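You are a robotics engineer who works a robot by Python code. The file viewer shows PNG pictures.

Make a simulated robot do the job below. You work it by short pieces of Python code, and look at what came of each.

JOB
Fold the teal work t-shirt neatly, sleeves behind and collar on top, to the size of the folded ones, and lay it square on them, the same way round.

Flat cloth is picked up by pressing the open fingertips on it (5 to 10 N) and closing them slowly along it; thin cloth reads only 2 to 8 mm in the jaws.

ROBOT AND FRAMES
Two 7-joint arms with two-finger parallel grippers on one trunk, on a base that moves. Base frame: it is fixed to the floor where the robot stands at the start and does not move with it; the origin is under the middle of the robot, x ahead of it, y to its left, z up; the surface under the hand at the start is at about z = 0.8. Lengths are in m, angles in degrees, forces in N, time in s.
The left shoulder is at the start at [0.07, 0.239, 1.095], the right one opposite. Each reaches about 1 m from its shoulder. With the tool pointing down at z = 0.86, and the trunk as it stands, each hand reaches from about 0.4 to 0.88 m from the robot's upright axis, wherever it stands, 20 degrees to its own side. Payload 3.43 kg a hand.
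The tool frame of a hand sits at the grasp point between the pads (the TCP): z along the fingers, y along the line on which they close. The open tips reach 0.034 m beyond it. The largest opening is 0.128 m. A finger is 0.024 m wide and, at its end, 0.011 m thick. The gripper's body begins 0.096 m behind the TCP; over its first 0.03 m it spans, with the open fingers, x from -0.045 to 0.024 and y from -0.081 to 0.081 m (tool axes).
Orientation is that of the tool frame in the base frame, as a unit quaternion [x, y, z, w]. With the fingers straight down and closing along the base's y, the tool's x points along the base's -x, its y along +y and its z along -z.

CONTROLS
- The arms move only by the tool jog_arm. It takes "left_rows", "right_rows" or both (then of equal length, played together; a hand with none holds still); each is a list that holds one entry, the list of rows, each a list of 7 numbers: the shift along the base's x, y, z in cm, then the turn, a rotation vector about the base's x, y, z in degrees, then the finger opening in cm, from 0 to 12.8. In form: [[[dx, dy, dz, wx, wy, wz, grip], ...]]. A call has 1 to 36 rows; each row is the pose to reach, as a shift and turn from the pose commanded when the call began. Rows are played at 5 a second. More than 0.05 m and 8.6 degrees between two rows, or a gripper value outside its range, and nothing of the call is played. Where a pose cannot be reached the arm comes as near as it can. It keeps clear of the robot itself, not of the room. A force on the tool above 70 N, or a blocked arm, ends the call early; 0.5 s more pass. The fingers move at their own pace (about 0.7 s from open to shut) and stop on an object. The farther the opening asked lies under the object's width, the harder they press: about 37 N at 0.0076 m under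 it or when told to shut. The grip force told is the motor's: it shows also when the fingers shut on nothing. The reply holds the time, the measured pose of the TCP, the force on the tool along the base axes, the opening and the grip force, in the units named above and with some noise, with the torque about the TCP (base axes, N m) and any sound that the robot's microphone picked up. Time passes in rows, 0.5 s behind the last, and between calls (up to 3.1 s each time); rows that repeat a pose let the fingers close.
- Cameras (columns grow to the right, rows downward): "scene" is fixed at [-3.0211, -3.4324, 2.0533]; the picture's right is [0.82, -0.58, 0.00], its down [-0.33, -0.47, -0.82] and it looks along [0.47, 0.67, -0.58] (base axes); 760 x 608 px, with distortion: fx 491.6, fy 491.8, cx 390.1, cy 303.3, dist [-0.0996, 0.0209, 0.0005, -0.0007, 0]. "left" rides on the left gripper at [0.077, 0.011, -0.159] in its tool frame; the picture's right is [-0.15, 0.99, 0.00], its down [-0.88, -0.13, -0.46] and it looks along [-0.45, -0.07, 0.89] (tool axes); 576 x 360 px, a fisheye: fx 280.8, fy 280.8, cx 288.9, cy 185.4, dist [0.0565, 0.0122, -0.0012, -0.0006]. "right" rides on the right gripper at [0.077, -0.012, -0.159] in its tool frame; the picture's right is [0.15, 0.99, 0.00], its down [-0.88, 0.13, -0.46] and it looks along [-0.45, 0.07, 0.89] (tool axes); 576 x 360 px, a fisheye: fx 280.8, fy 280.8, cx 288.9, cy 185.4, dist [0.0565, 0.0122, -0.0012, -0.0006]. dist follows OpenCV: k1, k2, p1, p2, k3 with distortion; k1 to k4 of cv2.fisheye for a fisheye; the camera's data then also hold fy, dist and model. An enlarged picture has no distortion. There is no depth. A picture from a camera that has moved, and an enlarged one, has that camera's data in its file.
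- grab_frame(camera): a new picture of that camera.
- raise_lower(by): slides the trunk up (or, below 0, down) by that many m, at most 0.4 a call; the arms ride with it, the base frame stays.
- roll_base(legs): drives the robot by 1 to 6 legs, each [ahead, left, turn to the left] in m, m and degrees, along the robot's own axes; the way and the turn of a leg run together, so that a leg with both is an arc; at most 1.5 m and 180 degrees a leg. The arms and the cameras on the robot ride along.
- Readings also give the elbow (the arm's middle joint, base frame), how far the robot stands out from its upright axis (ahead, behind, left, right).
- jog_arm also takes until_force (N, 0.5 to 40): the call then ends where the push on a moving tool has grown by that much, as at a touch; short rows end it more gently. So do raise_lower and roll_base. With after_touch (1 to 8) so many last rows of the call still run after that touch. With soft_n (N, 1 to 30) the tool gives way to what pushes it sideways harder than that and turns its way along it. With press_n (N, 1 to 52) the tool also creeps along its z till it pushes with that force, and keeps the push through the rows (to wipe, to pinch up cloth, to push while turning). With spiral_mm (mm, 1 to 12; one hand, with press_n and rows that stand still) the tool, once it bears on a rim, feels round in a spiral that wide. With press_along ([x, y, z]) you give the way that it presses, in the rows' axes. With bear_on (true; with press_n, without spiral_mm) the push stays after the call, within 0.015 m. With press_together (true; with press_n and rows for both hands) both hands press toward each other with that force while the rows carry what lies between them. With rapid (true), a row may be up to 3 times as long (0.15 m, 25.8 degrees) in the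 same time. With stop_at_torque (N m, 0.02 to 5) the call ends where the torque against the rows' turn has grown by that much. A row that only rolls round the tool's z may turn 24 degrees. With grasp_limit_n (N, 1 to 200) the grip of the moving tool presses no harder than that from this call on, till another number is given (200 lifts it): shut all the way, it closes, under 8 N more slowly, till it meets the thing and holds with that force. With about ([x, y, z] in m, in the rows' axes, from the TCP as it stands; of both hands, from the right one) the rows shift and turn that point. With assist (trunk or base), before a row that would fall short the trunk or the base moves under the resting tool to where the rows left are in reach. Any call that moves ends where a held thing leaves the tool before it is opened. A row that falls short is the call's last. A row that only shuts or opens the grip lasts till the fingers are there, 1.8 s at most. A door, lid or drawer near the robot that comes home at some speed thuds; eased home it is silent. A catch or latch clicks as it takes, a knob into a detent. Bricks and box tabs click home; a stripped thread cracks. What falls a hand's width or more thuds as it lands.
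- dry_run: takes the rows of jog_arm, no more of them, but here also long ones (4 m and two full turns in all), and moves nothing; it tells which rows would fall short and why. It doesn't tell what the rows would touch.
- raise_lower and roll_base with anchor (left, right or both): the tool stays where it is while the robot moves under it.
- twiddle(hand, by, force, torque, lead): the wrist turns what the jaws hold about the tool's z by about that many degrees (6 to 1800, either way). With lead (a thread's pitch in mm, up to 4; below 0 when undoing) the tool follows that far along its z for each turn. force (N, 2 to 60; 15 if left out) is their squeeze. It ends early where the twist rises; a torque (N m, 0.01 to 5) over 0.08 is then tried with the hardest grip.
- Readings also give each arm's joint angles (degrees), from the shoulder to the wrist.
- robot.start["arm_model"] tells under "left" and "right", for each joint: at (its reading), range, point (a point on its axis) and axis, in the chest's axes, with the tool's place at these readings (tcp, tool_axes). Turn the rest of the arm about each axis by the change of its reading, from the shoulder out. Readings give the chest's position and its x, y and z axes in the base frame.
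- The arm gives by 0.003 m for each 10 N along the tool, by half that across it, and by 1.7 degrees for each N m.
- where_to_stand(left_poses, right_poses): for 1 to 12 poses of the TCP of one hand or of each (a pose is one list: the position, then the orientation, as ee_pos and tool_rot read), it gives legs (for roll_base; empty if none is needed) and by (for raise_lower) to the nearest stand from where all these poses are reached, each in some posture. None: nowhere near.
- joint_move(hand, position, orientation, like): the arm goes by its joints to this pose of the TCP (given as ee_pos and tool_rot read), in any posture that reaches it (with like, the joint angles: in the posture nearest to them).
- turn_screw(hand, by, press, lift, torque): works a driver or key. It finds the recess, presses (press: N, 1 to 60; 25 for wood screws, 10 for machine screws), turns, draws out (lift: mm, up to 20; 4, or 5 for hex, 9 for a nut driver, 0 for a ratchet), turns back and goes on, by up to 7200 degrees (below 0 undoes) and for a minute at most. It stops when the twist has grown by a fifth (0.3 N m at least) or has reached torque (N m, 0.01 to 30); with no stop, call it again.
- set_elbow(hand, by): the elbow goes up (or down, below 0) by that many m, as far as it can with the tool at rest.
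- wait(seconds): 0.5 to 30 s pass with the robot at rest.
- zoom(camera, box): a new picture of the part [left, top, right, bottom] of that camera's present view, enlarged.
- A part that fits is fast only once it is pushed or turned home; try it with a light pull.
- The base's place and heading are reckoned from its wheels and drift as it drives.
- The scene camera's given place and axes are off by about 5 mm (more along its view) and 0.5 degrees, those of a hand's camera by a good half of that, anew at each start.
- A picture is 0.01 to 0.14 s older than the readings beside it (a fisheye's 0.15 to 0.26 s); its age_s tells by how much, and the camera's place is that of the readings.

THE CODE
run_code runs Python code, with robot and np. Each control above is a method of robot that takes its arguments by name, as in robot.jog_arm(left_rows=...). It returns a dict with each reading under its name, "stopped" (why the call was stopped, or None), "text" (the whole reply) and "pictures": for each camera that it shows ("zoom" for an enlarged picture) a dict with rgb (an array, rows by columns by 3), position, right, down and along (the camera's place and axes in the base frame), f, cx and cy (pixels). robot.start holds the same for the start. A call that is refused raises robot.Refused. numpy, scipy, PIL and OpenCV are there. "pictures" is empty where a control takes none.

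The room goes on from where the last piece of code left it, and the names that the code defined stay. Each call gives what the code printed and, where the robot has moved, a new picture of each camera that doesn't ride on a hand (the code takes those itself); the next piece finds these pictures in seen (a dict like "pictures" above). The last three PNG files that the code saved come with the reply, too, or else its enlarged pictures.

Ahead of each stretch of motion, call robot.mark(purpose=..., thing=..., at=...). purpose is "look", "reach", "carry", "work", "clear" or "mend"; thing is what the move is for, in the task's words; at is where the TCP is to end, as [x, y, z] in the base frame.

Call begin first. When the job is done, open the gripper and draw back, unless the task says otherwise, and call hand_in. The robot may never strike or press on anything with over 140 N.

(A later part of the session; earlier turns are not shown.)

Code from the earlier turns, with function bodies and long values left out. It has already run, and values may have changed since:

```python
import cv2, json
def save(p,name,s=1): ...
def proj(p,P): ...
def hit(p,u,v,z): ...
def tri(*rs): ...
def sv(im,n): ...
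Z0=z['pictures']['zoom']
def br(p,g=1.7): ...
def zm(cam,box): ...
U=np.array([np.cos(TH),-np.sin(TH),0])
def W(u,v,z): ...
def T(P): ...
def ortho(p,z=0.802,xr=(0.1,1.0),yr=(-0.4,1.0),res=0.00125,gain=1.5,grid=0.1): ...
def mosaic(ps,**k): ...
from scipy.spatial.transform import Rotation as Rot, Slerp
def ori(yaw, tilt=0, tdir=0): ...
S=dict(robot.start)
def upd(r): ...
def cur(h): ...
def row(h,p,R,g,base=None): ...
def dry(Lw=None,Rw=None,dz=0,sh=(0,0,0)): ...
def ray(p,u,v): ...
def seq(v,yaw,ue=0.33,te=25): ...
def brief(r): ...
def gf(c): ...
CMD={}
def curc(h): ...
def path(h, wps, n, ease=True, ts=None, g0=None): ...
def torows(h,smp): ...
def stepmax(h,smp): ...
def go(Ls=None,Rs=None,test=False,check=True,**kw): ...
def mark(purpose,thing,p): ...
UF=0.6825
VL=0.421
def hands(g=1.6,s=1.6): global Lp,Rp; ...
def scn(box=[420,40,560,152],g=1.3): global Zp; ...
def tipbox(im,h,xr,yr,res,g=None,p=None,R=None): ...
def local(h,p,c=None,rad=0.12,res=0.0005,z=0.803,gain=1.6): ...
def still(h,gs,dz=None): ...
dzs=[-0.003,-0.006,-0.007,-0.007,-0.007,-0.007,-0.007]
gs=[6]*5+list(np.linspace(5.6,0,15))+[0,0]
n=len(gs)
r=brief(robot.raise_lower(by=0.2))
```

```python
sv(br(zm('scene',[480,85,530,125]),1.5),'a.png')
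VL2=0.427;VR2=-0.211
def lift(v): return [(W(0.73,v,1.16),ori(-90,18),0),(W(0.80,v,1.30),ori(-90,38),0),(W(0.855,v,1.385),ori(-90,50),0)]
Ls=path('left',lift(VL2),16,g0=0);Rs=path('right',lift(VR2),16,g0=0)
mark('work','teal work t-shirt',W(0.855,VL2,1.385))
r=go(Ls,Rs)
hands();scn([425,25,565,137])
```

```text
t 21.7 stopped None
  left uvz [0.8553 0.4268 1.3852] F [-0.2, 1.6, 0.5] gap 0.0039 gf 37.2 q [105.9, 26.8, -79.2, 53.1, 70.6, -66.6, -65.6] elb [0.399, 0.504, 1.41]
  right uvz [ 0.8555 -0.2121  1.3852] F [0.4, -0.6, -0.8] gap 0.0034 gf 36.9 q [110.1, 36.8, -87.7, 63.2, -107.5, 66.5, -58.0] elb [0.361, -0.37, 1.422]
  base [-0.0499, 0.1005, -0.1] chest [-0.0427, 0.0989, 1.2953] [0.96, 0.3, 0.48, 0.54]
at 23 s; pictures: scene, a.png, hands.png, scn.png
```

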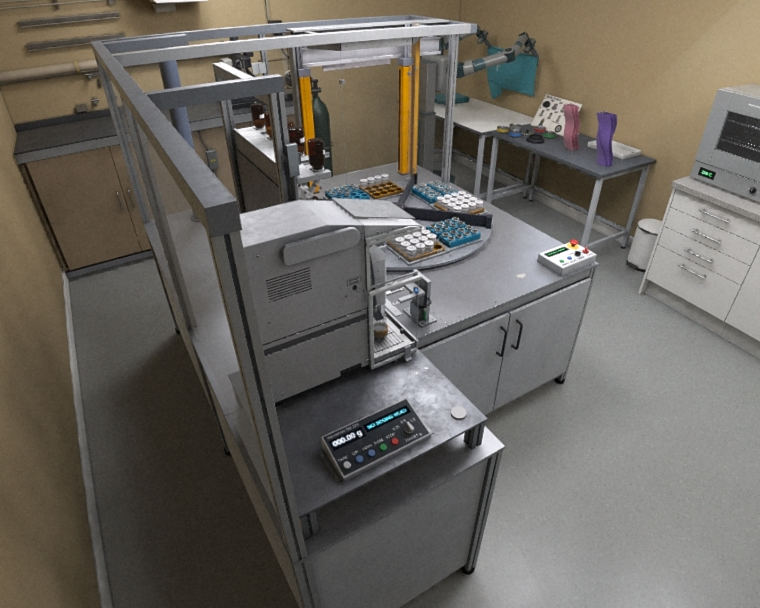

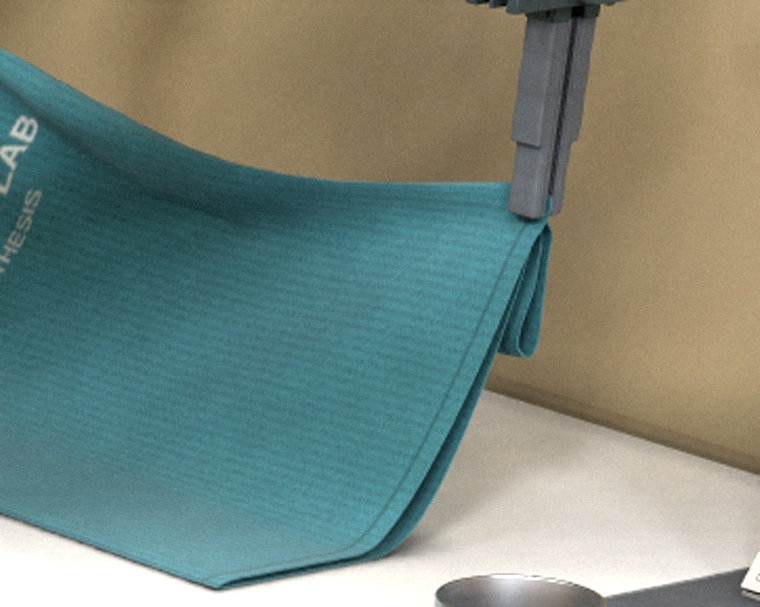

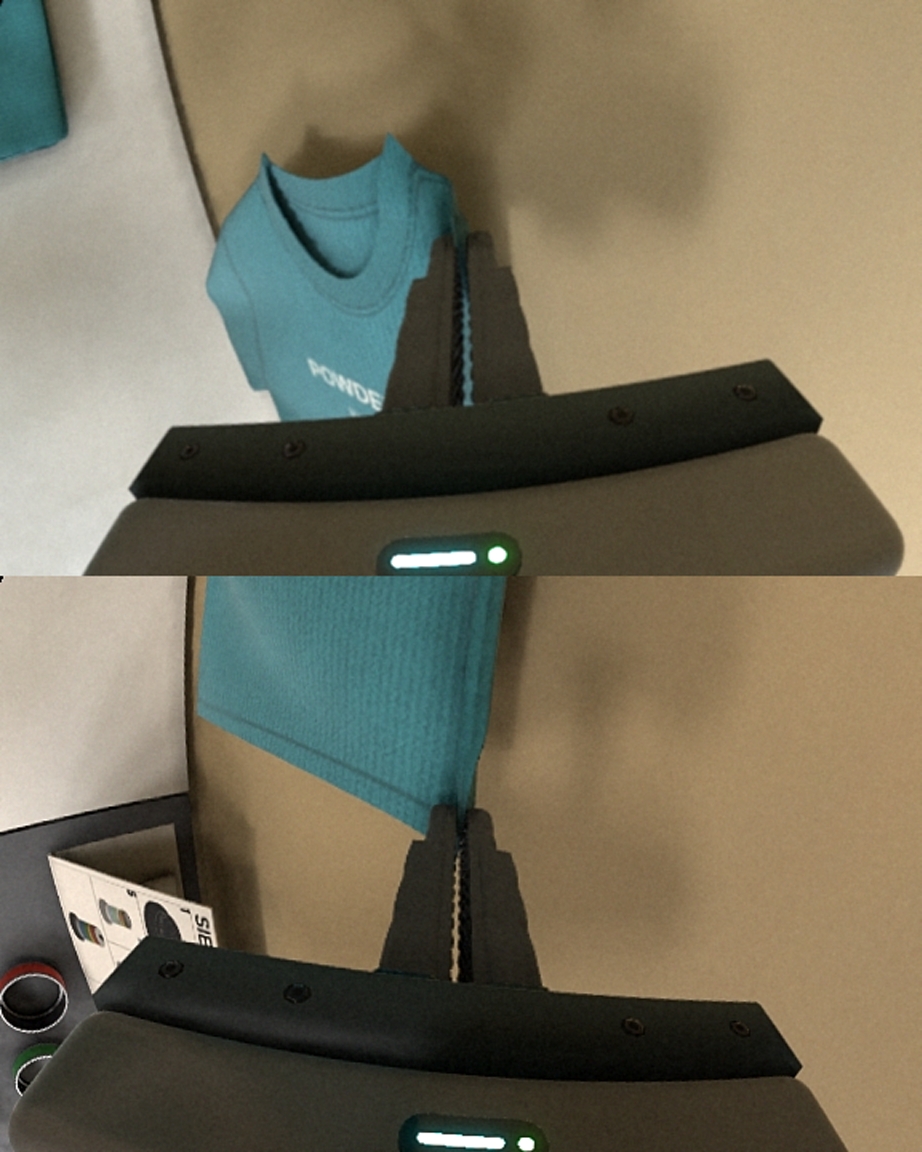

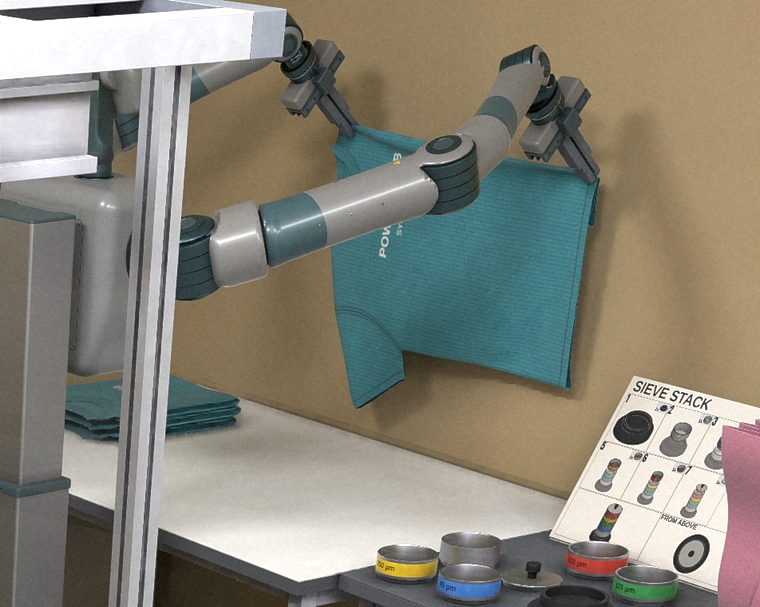

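```python
from scipy.optimize import least_squares
def tipw(h): p,R=cur(h); return p+R.apply([0,0,0.034])
obs=[(Z0,(538,430),W(0.794,-0.224,0.802)),(Z0,(338,468),W(0.297,-0.224,0.802)),(Z0,(415,380),W(0.841,0.174,0.802)),(Zp,(594,181),tipw('right')),(Zp,(352,135),tipw('left'))]
def corr(p,x):
    q=dict(p); Rc=Rot.from_rotvec(x[:3])
    for k in('right','down','along'): q[k]=Rc.apply(np.array(p[k],float))
    return q
res=least_squares(lambda x:np.concatenate([proj(corr(p,x),P)-np.array(uv) for p,uv,P in obs]+[x*30]),np.zeros(3))
XS=res.x;print(np.degrees(XS),res.fun.round(1))
def zs(box): return corr(zm('scene',box),XS)
Zc=corr(Zp,XS)
print('hem corner',[T(x) if i==0 else x for i,x in enumerate(tri(ray(Zc,570,387),ray(Rp,198/1.6,(713-576)/1.6)))])
print('sleeve low corner',[T(x) if i==0 else x for i,x in enumerate(tri(ray(Zc,403,380),ray(Lp,254/1.6,389/1.6)))])
la=zm('left',[90,80,270,280]);sv(br(la),'a.png')
def onplane(p,u,v,n,c):
    o,d=ray(p,u,v); return T(o+d*(c-o@n)/(d@n))
for uu in(0.84,0.86,0.88,0.90): print(onplane(Zc,358,407,U,uu).round(3),proj(la,W(*onplane(Zc,358,407,U,uu))).round())
```

```text
[-0.64447564 -0.12453448  0.06027287] [ 1.1  2.4 -0.5  2.5 -1.6  2.2 -0.1 -3.2  0.9 -3.3 -0.3 -0.1  0. ]
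hem corner [array([ 0.89360893, -0.21673464,  1.00900478]), [0.00957008245121151, 0.009570082451211362]]
sleeve low corner [array([0.86693662, 0.18209961, 0.95253433]), [0.00043113246746558407, 0.00043113246746603846]]
[0.84  0.273 0.887] [155. 359.]
[0.86  0.294 0.88 ] [166. 324.]
[0.88  0.315 0.874] [177. 290.]
[0.9   0.336 0.868] [188. 257.]
at 24 s; pictures: a.png
```

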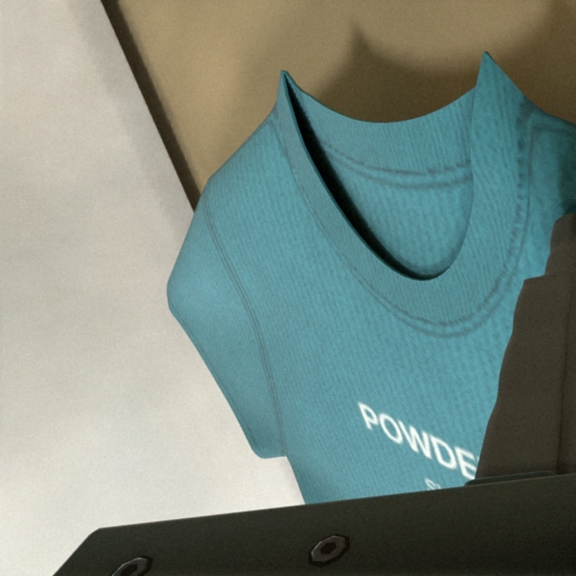

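```python
def tp(u,v,z,R,g=0): return (W(u,v,z)-R.apply([0,0,0.034]),R,g)
def lay(v): return [tp(0.883,v,1.322,ori(-90,50)),tp(0.858,v,1.283,ori(-90,50)),tp(0.78,v,1.222,ori(-90,48)),tp(0.70,v,1.152,ori(-90,45)),tp(0.51,v,0.972,ori(-90,38)),tp(0.385,v,0.858,ori(-90,33)),tp(0.335,v,0.816,ori(-90,32))]
Ls=path('left',lay(VL2),32,g0=0);Rs=path('right',lay(VR2),32,g0=0)
mark('work','teal work t-shirt',Ls[-1][0])
r=go(Ls,Rs)
if r: hands();scn([425,55,545,151])
```

```text
steps [(0.0301, 0.89), (0.0301, 0.89)] right hand would fall short: row 26, 27, 28, 29, 30, 31, 32 (row 26: joint 4 at its end (1 is at the shoulder); short by 0.03 m and 1.0 degrees; the last pose is in reach with the trunk moved by 0.05 m; with assist the robot looks for a place from which the rows are in reach)
at 24 s; pictures: scene
```

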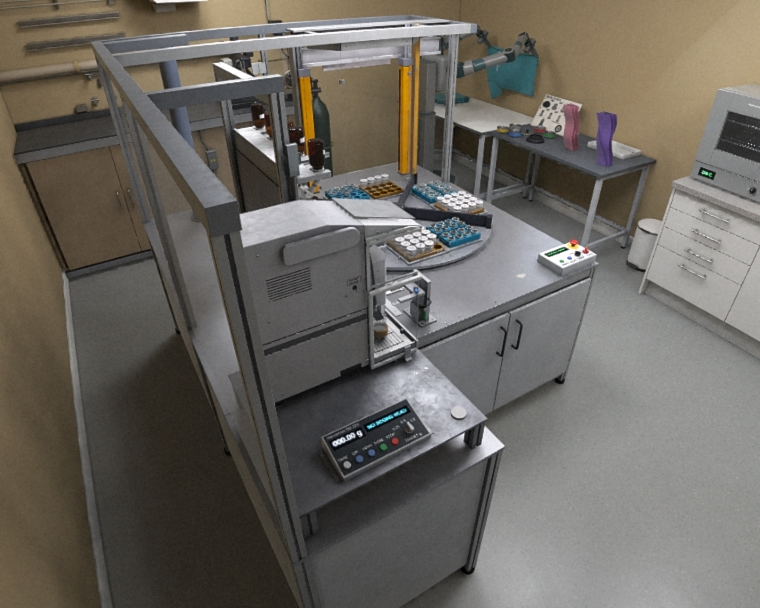

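```python
def lay(v,ue,te): return [tp(0.883,v,1.322,ori(-90,50)),tp(0.858,v,1.283,ori(-90,48)),tp(0.78,v,1.222,ori(-90,43)),tp(0.70,v,1.152,ori(-90,36)),tp(0.515,v,0.972,ori(-90,te)),tp(ue+0.05,v,0.858,ori(-90,te)),tp(ue,v,0.814,ori(-90,te))]
for ue,te in((0.34,28),(0.34,25),(0.35,28),(0.35,25),(0.34,22),(0.34,18),(0.36,30)):
    Ls=path('left',lay(VL2,ue,te),32,g0=0);Rs=path('right',lay(VR2,ue,te),32,g0=0)
    print(ue,te,end=' ');go(Ls,Rs,test=True)
```

```text
0.34 28 steps [(0.03, 2.02), (0.03, 2.02)] every row is in reach
0.34 25 steps [(0.0299, 2.02), (0.0299, 2.02)] every row is in reach
0.35 28 steps [(0.0297, 2.0), (0.0297, 2.0)] every row is in reach
0.35 25 steps [(0.0296, 2.0), (0.0296, 2.0)] every row is in reach
0.34 22 steps [(0.0299, 2.01), (0.0299, 2.01)] every row is in reach
0.34 18 steps [(0.0298, 2.13), (0.0298, 2.13)] every row is in reach
0.36 30 steps [(0.0295, 1.99), (0.0295, 1.99)] every row is in reach
at 24 s; pictures: scene
```

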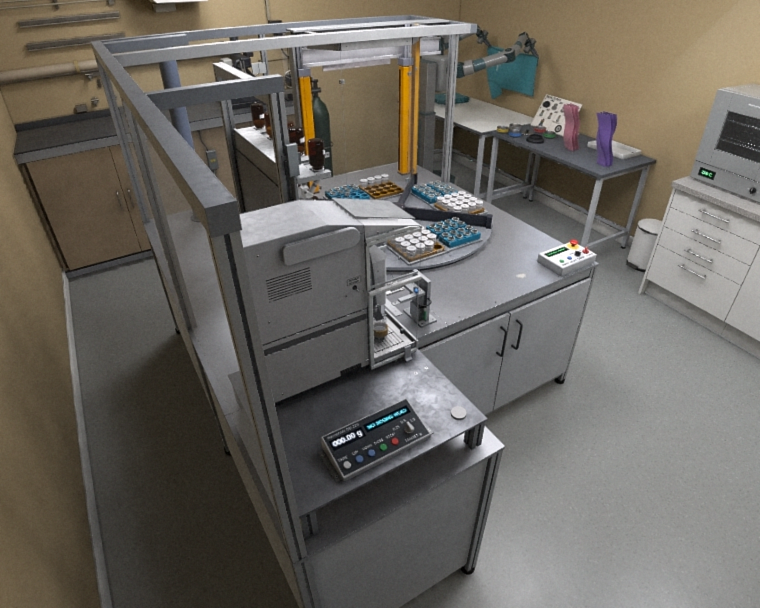

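```python
Ls=path('left',lay(VL2,0.34,28),32,g0=0);Rs=path('right',lay(VR2,0.34,28),32,g0=0)
mark('work','teal work t-shirt',Ls[-1][0])
r=go(Ls,Rs)
if r: hands();scn([435,70,535,150])
```

```text
t 32.2 stopped None
  left uvz [0.3239 0.4271 0.8445] F [-0.4, 3.0, 0.5] gap 0.0039 gf 37.0 q [54.7, 67.5, -105.7, 140.5, 12.4, -70.0, -0.9] elb [0.172, 0.723, 1.176]
  right uvz [ 0.3235 -0.2118  0.8439] F [1.8, -2.0, 1.9] gap 0.0034 gf 36.8 q [-20.0, 46.6, -14.1, 143.9, -164.2, 83.8, -43.4] elb [-0.052, -0.446, 1.002]
  base [-0.0499, 0.1005, -0.1] chest [-0.0473, 0.0996, 1.2944] [0.43, 0.3, 0.69, 0.63]
at 32 s; pictures: scene, hands.png, scn.png
```

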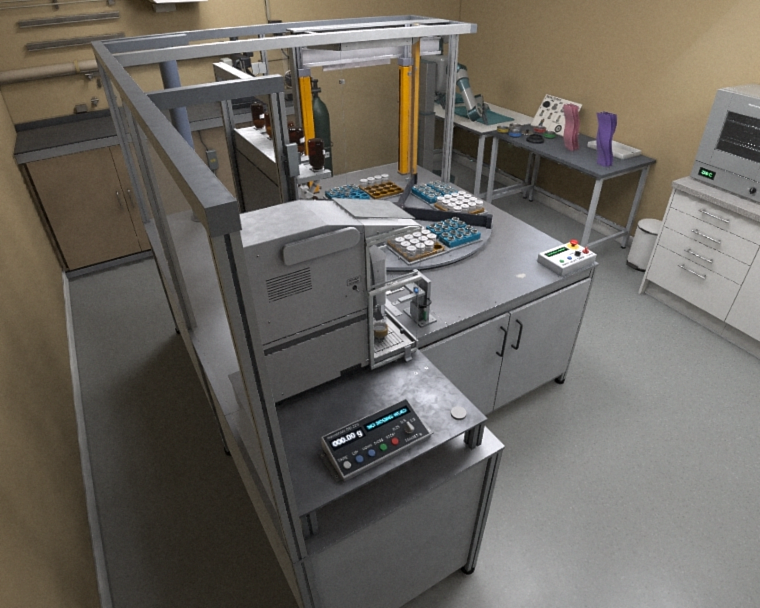

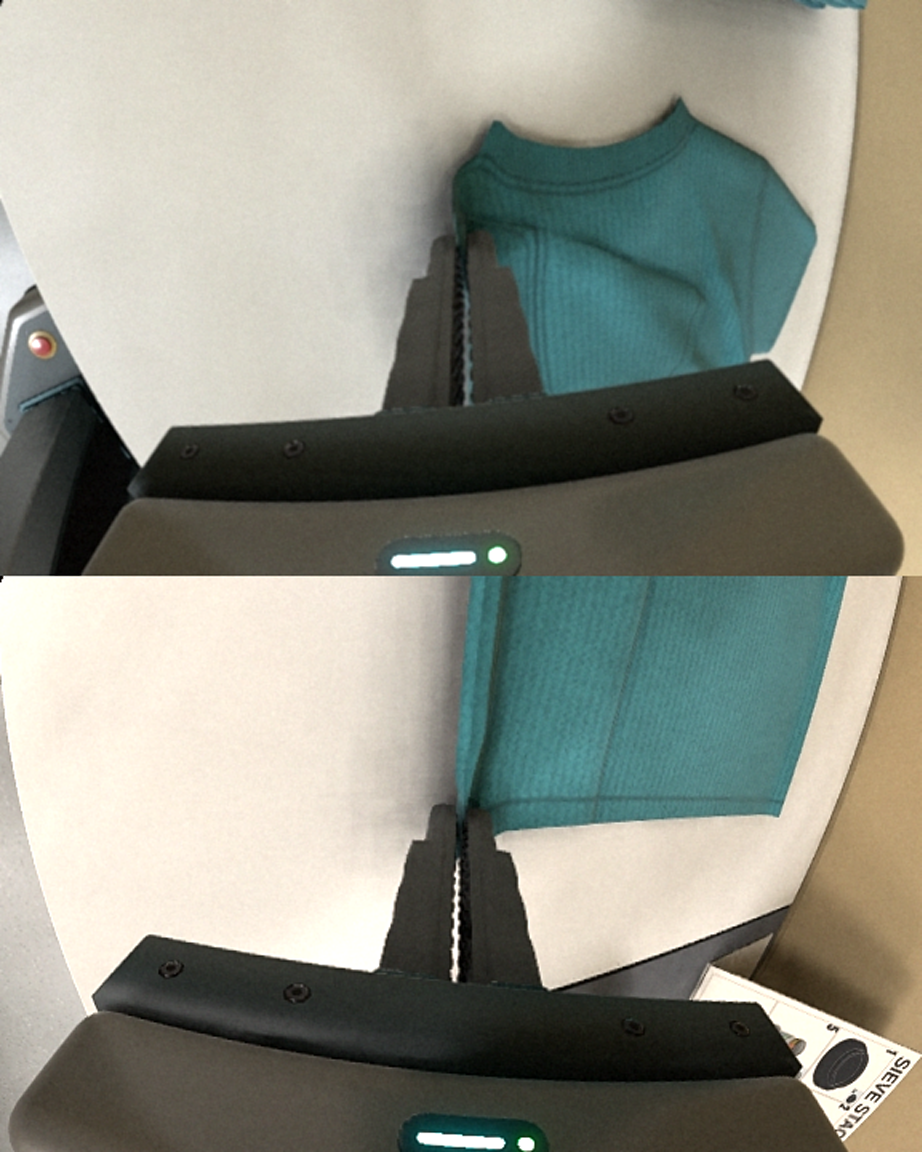

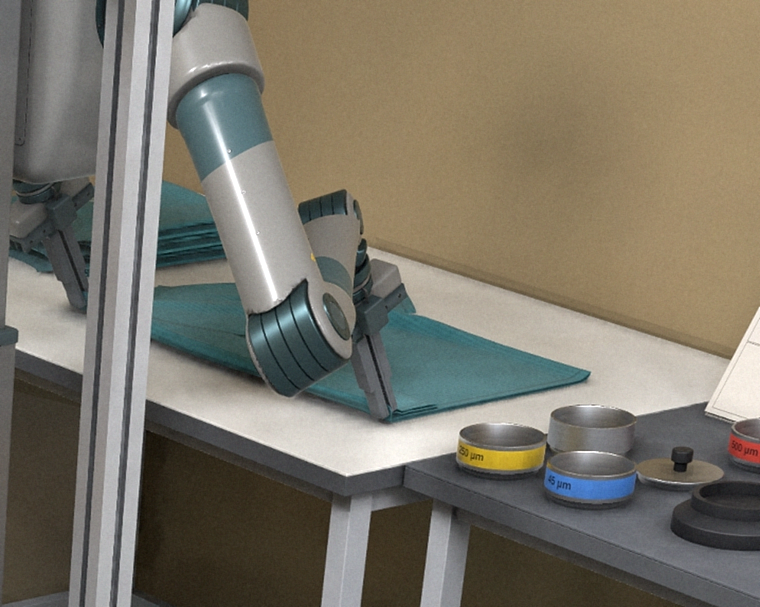

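```python
la=zm('left',[290,50,530,240]);ra=zm('right',[290,0,560,180])
sv(cv2.resize(br(la,1.9),None,fx=1.6,fy=1.6,interpolation=cv2.INTER_CUBIC),'a.png')
sv(cv2.resize(br(ra,1.7),None,fx=1.6,fy=1.6,interpolation=cv2.INTER_CUBIC),'b.png')
k=dict(xr=(0.25,0.95),yr=(-0.3,0.55),res=0.001,z=0.805)
o1=ortho(la,**k);o2=ortho(ra,**k);o1[:,430:]=o2[:,430:];sv(o1,'c.png')
```

```text
at 32 s; pictures: a.png, b.png, c.png
```

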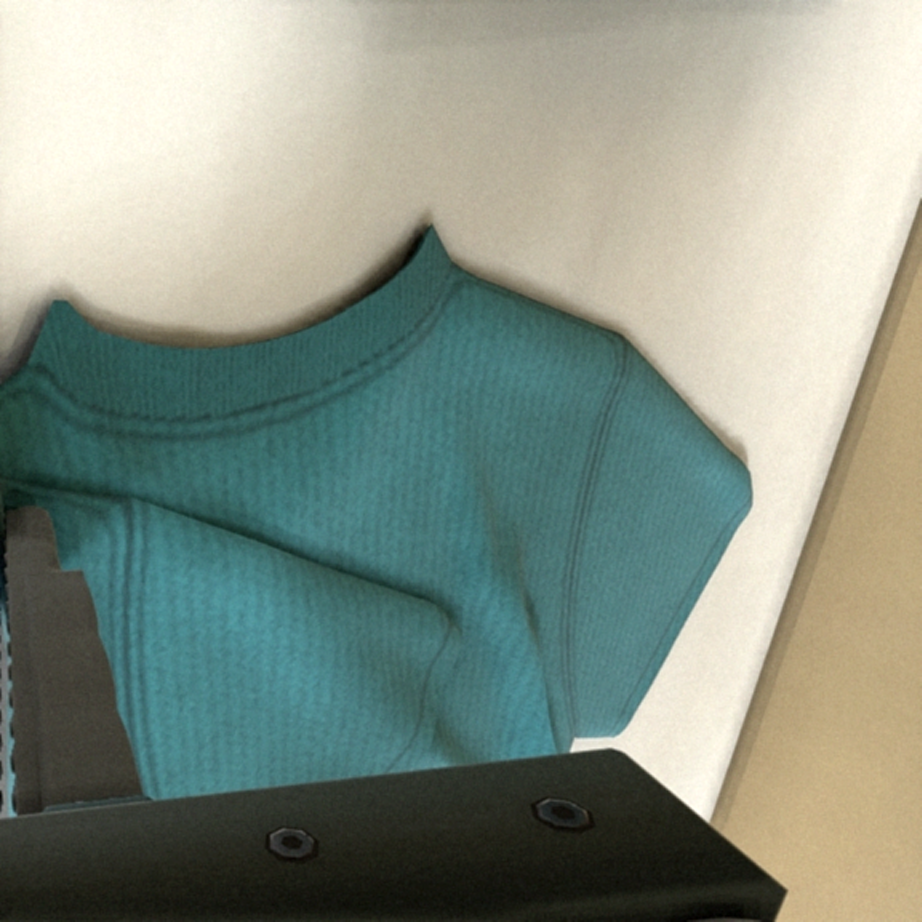

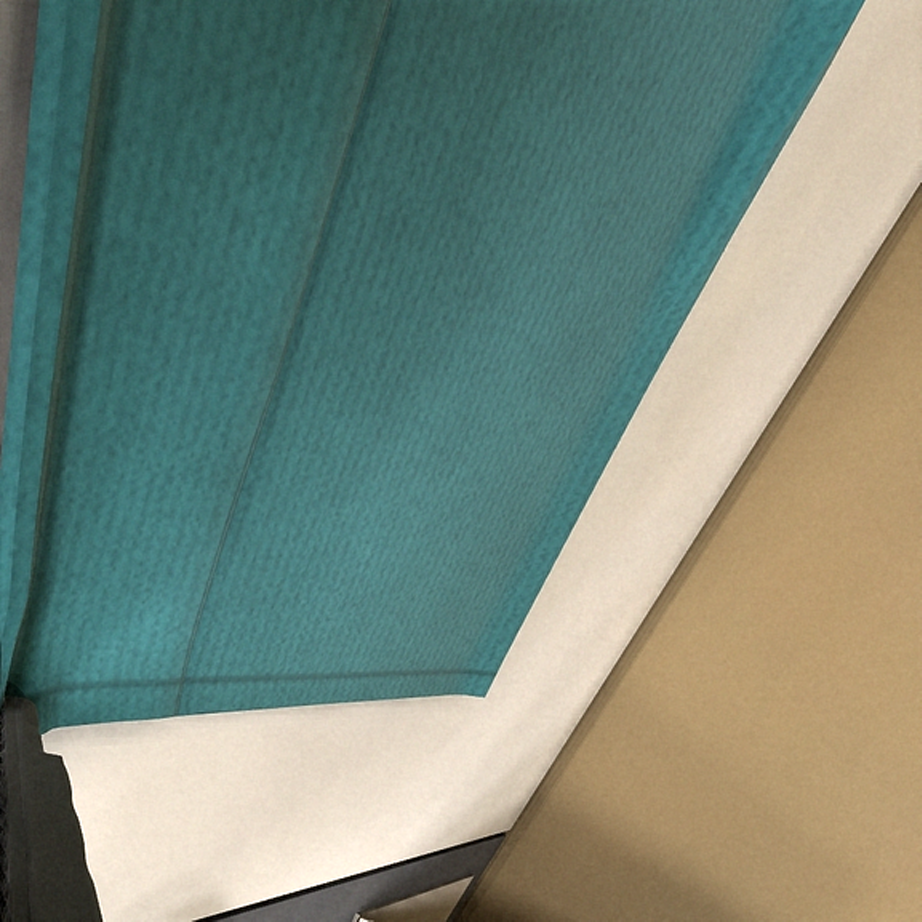

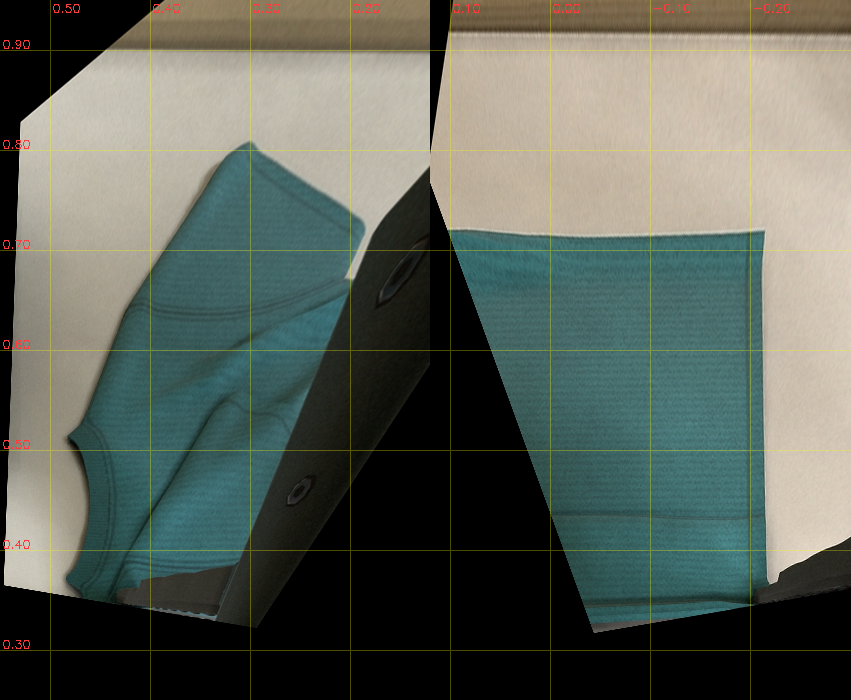

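```python
def rel(v,v2,u2): return [tp(0.339,v,0.817,ori(-90,27),2.0),tp(0.335,v,0.828,ori(-90,24),4.0),tp(0.333,v,0.865,ori(-90,18),4.5),tp(0.37,v+(v2-v)*0.25,0.96,ori(-90,8),5),tp(u2,v2,1.07,ori(-90,0),5)]
ts=[0.17,0.3,0.45,0.7,1]
Ls=path('left',rel(VL2,0.36,0.52),16,g0=0.4,ts=ts,ease=False);Rs=path('right',rel(VR2,-0.2,0.52),16,g0=0.4,ts=ts,ease=False)
print([round(s[2],2) for s in Ls],stepmax('left',Ls))
mark('clear','teal work t-shirt',Ls[-1][0])
r=go(Ls,Rs)
def top(k=None,split=None,name='top.png'):
    k=k or dict(xr=(0.2,0.95),yr=(-0.3,0.6),res=0.001,z=0.805)
    o1=ortho(Lp,**k);o2=ortho(Rp,**k);sv(np.vstack([o1,o2]),name)
if r: hands();scn([435,70,535,150]);top()
```

```text
[0.99, 1.58, 2.27, 3.23, 4.04, 4.25, 4.46, 4.6, 4.72, 4.85, 4.97, 5.0, 5.0, 5.0, 5.0, 5.0] (0.0498, 2.5)
steps [(0.0498, 2.5), (0.048, 2.5)] right hand would fall short: row 3, 4, 5, 6, 7, 8, 9, 10, 11, 12, 13 (row 3: joint 4, 5 at its end (1 is at the shoulder); short by 0.004 m and 1.0 degrees; another posture of the arm reaches the last pose; with assist the robot looks for a place from which the rows are in reach)
at 32 s; pictures: scene
```

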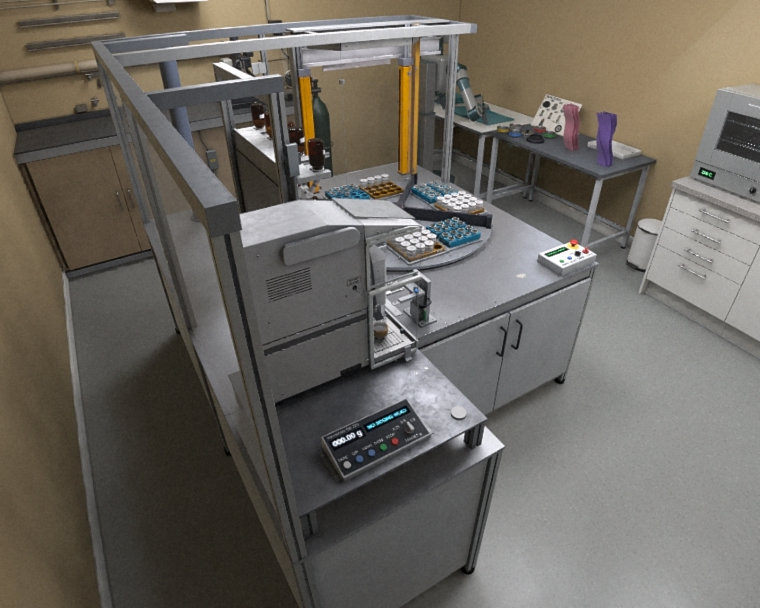

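```python
def relL(): return [tp(0.339,VL2,0.817,ori(-90,27),2.0),tp(0.336,VL2+0.005,0.826,ori(-90,22),4.0),tp(0.336,VL2+0.02,0.86,ori(-90,12),4.5),tp(0.40,0.42,0.95,ori(-90,3),5),tp(0.54,0.37,1.05,ori(-90,0),5)]
def relR(a_=0): return [tp(0.340,VR2,0.816,ori(-90,25),2.0),tp(0.339,VR2-0.012,0.822,ori(-90,18-a_),4.0),tp(0.342,VR2-0.04,0.85,ori(-90,8-a_),4.5),tp(0.42,-0.26,0.94,ori(-90,0),5),tp(0.54,-0.23,1.05,ori(-90,0),5)]
ts=[0.15,0.28,0.44,0.7,1]
for a_ in(0,4,8):
    Ls=path('left',relL(),18,g0=0.6,ts=ts,ease=False);Rs=path('right',relR(a_),18,g0=0.6,ts=ts,ease=False)
    go(Ls,Rs,test=True)
```

```text
steps [(0.0379, 3.47), (0.0332, 3.47)] every row is in reach
steps [(0.0379, 3.47), (0.0334, 4.7)] every row is in reach
steps [(0.0379, 3.47), (0.0335, 6.41)] every row is in reach
at 32 s; pictures: scene
```

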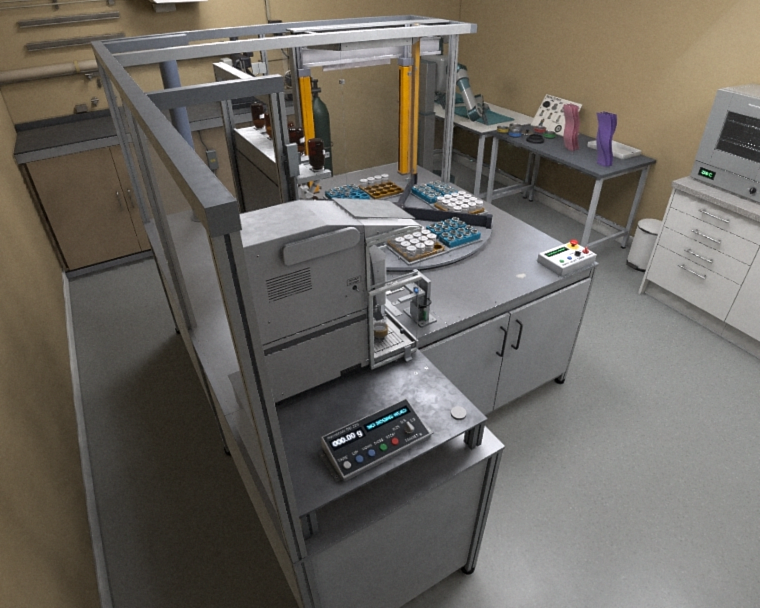

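```python
Ls=path('left',relL(),18,g0=0.6,ts=ts,ease=False);Rs=path('right',relR(0),18,g0=0.6,ts=ts,ease=False)
mark('clear','teal work t-shirt',Ls[-1][0])
r=go(Ls,Rs)
if r: hands();scn([435,70,535,150]);top()
```

```text
t 36.9 stopped None
  left uvz [0.5404 0.3697 1.0842] F [-0.7, 4.1, -1.0] gap 0.0498 gf 0.2 q [93.6, 43.4, -90.8, 102.5, 92.5, -91.0, -34.3] elb [0.352, 0.61, 1.315]
  right uvz [ 0.5399 -0.2311  1.0837] F [1.2, -2.5, 2.1] gap 0.0496 gf 0.0 q [75.0, 56.4, -64.6, 106.5, -94.5, 104.6, -39.3] elb [0.278, -0.48, 1.241]
  base [-0.0499, 0.1005, -0.1] chest [-0.044, 0.0988, 1.2942] [0.68, 0.3, 0.58, 0.66]
at 37 s; pictures: scene, hands.png, scn.png, top.png
```

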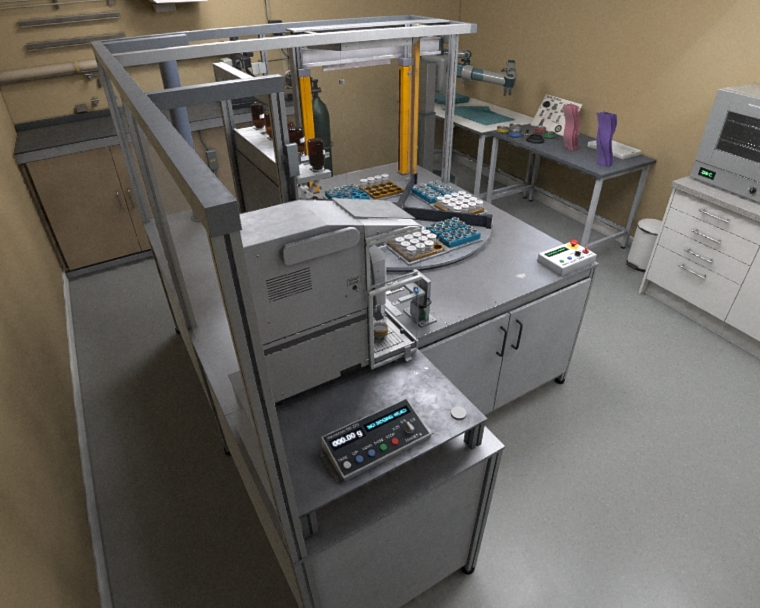

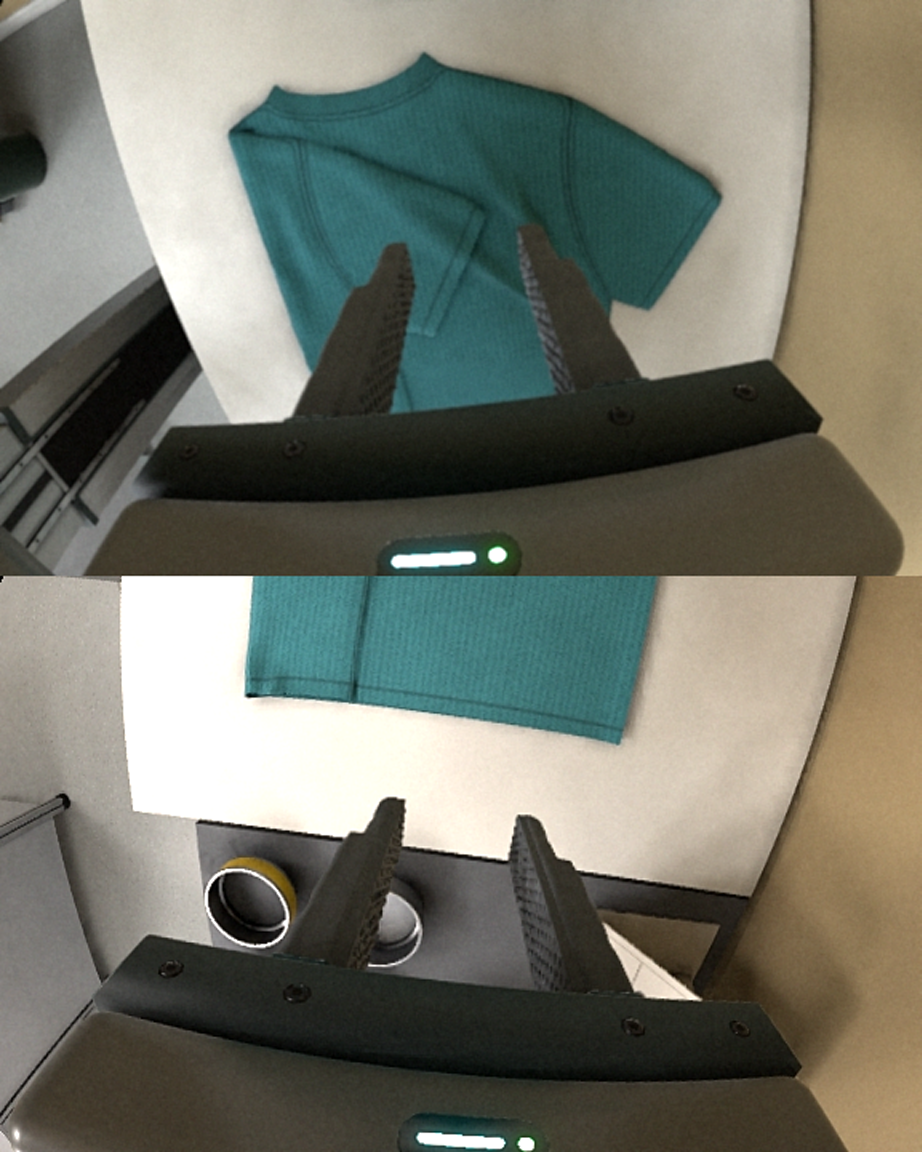

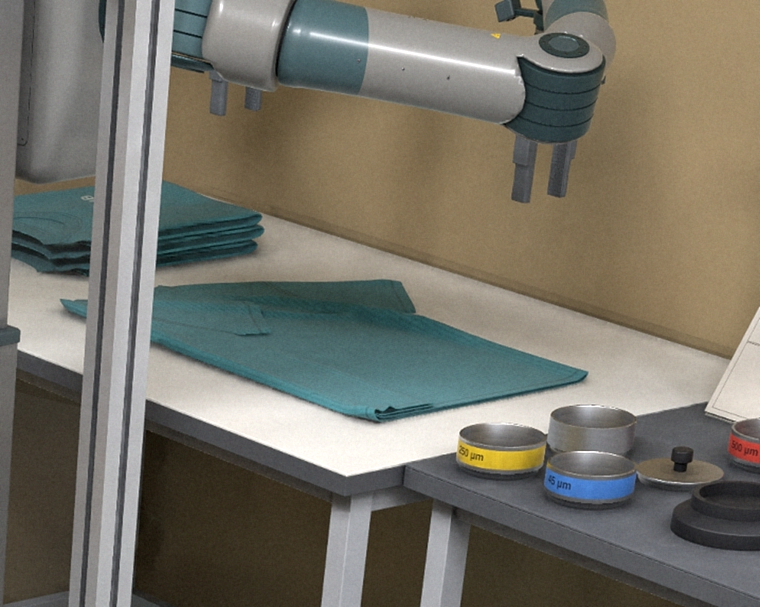

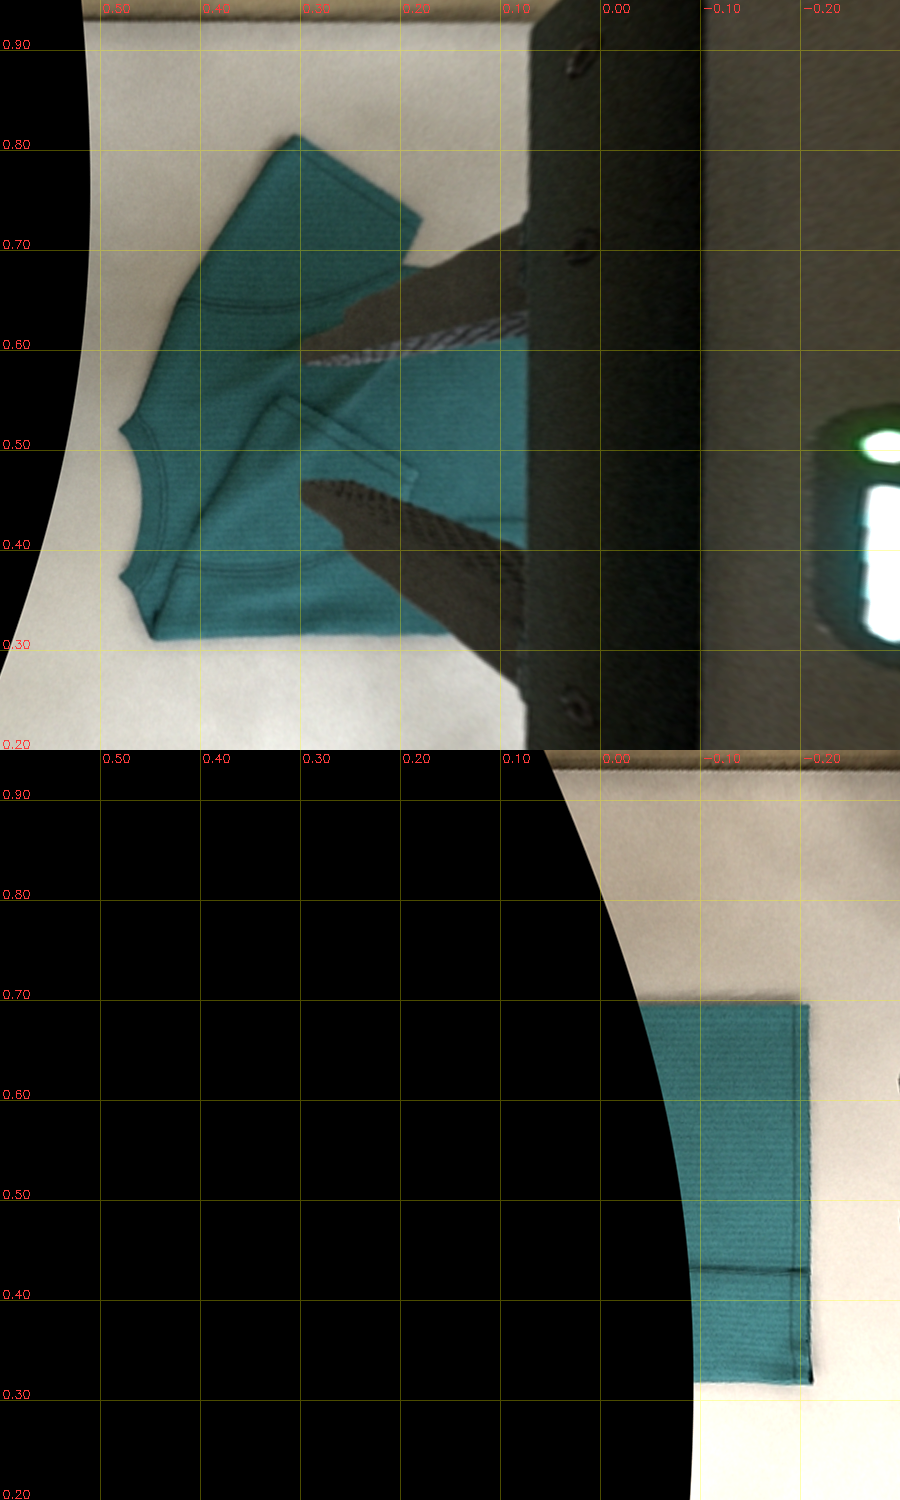

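```python
def f2L(): return [tp(0.769,0.30,0.83,ori(-90)),tp(0.769,0.30,0.802,ori(-90)),tp(0.749,0.30,0.802,ori(-90)),tp(0.70,0.30,0.885,ori(-90,3)),tp(0.60,0.30,0.955,ori(-90,12)),tp(0.50,0.30,0.91,ori(-90,22)),tp(0.426,0.30,0.82,ori(-90,26)),tp(0.415,0.30,0.86,ori(-90,10))]
def f2R(): return [tp(0.663,-0.19,0.83,ori(-90)),tp(0.663,-0.19,0.802,ori(-90)),tp(0.643,-0.19,0.802,ori(-90)),tp(0.625,-0.19,0.84,ori(-90,3)),tp(0.59,-0.19,0.865,ori(-90,12)),tp(0.555,-0.19,0.85,ori(-90,22)),tp(0.539,-0.19,0.814,ori(-90,28))]
for sh in((0.05,0,0),(0.06,0,0),(0.05,-0.05,0),(0.06,-0.06,0)):
    print(sh,dry([w[:2] for w in f2L()],None,sh=sh),'|',dry(None,[w[:2] for w in f2R()],sh=sh))
sv(br(zm('scene',[475,110,520,130]),1.6),'a.png')
sv(cv2.resize(br(zm('right',[130,0,420,130]),1.4),None,fx=1.6,fy=1.6),'b.png')
sv(cv2.resize(br(zm('left',[130,20,470,240]),1.8),None,fx=1.6,fy=1.6),'c.png')
```

```text
(0.05, 0, 0) every row is in reach | every row is in reach
(0.06, 0, 0) every row is in reach | every row is in reach
(0.05, -0.05, 0) every row is in reach | every row is in reach
(0.06, -0.06, 0) every row is in reach | every row is in reach
at 37 s; pictures: scene, a.png, b.png, c.png
```

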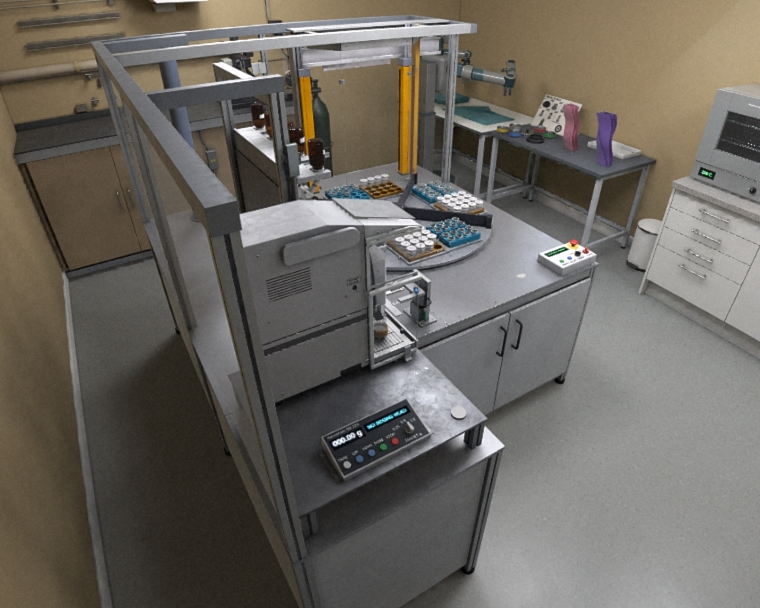

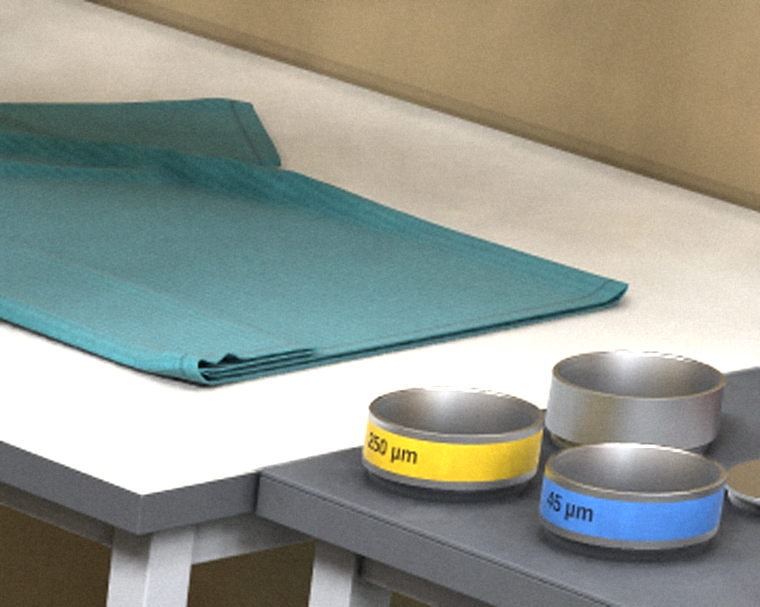

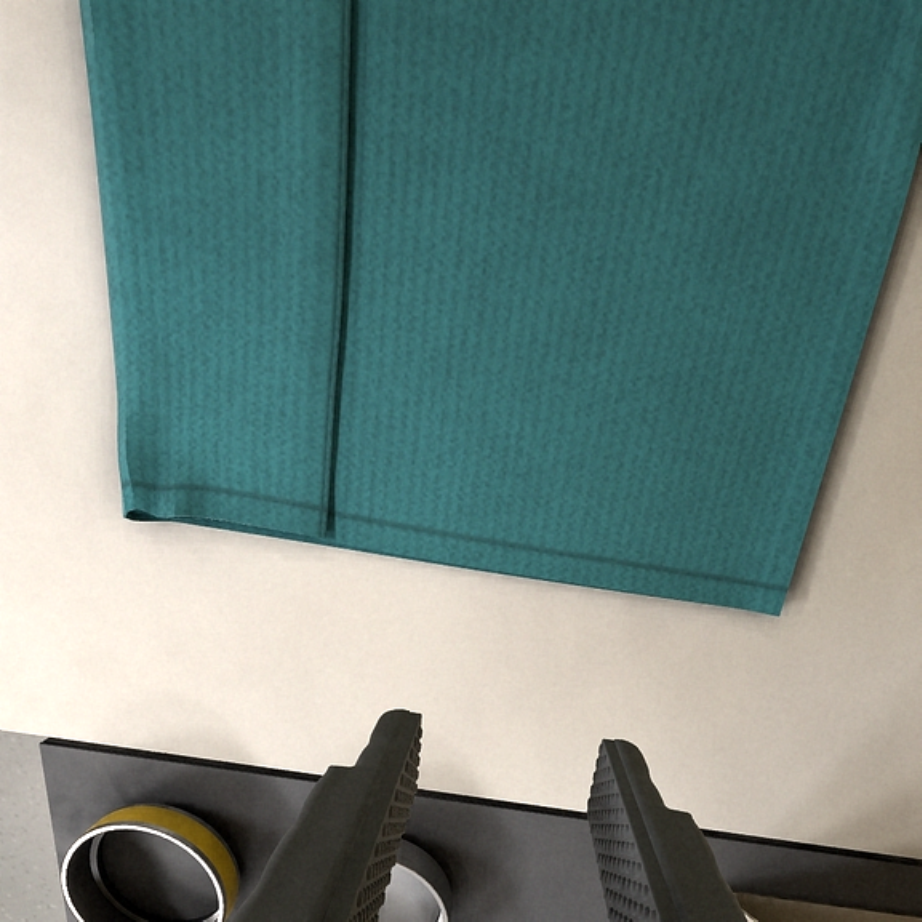

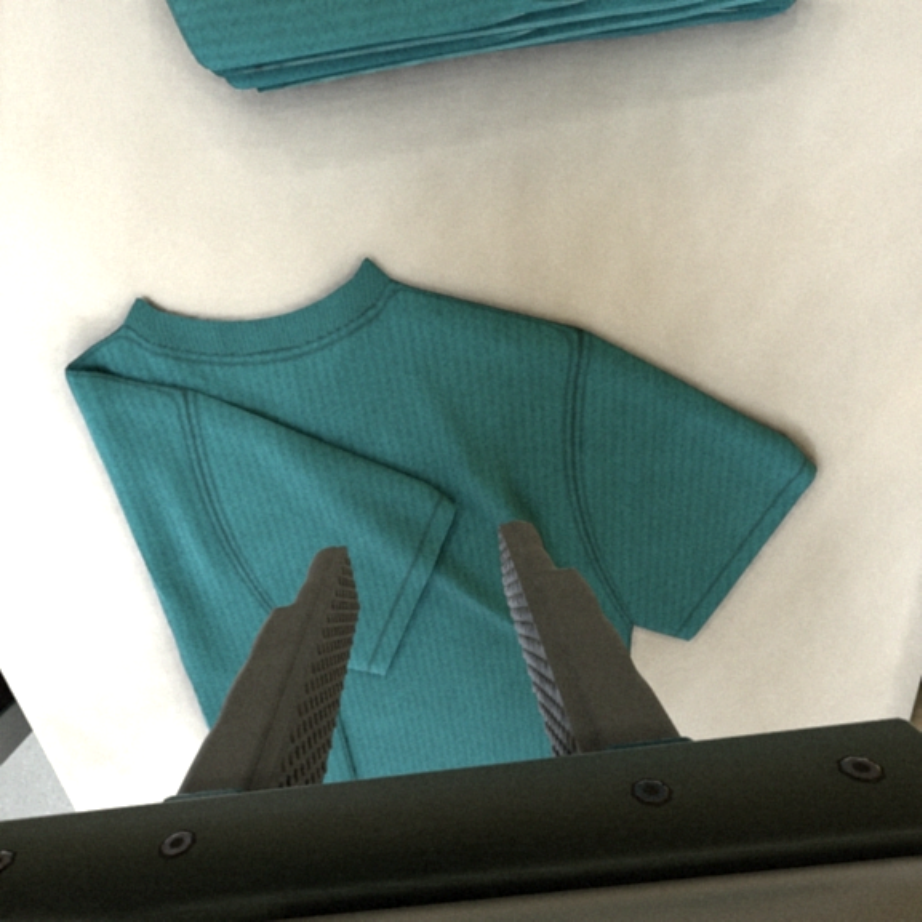

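```python
t=dry([w[:2] for w in f2L()],None);print(t)
mark('reach','sleeve of the teal work t-shirt',W(0.769,0.30,0.836))
if 'short' in t:
    r=brief(robot.roll_base(legs=[[0.05,0,0]]));CMD.clear()
Ls=path('left',[(W(0.73,0.31,0.93),ori(-90),4.2),(W(0.769,0.30,0.858),ori(-90),4)],11)
Rs=path('right',[(W(0.65,-0.197,0.93),ori(-90),4.2),(W(0.662,-0.191,0.858),ori(-90),4)],11)
r=go(Ls,Rs)
if r: hands(); sv(np.hstack([local('left',Lp,rad=0.14),local('right',Rp,rad=0.14,z=0.806)]),'a.png')
```

```text
left hand would fall short: row 1, 2, 3 (row 1: the arm is stretched; short by 0.028 m and 0.0 degrees; another posture of the arm reaches the last pose; with assist the robot looks for a place from which the rows are in reach)
t 38.7 stopped None
  left uvz [0.5893 0.3726 1.0841] F [-0.5, 4.0, -1.0] gap 0.0498 gf 0.0 q [93.5, 43.5, -90.8, 102.5, 92.3, -90.9, -34.4] elb [0.402, 0.61, 1.315]
  right uvz [ 0.5883 -0.2286  1.0841] F [1.6, -3.5, 1.0] gap 0.0496 gf 0.1 q [75.0, 56.4, -64.6, 106.5, -94.6, 104.5, -39.3] elb [0.327, -0.48, 1.24]
  base [0.0035, 0.0996, 0.1] chest [0.0043, 0.0989, 1.2943] [0.68, 0.3, 0.58, 0.66]
t 42.5 stopped None
  left uvz [0.77   0.3002 0.8585] F [-0.2, 4.4, -1.3] gap 0.0409 gf 0.1 q [75.6, 11.4, -93.2, 40.5, 85.0, -75.1, -63.2] elb [0.482, 0.392, 1.186]
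  right uvz [ 0.6627 -0.1908  0.8579] F [0.6, -3.3, 1.9] gap 0.0403 gf 0.0 q [60.6, 43.4, -72.1, 84.5, -110.9, 84.7, -48.1] elb [0.365, -0.411, 1.139]
  base [0.0035, 0.0997, 0.1] chest [0.0065, 0.0983, 1.2933] [0.85, 0.3, 0.36, 0.6]
at 43 s; pictures: scene, hands.png, a.png
```

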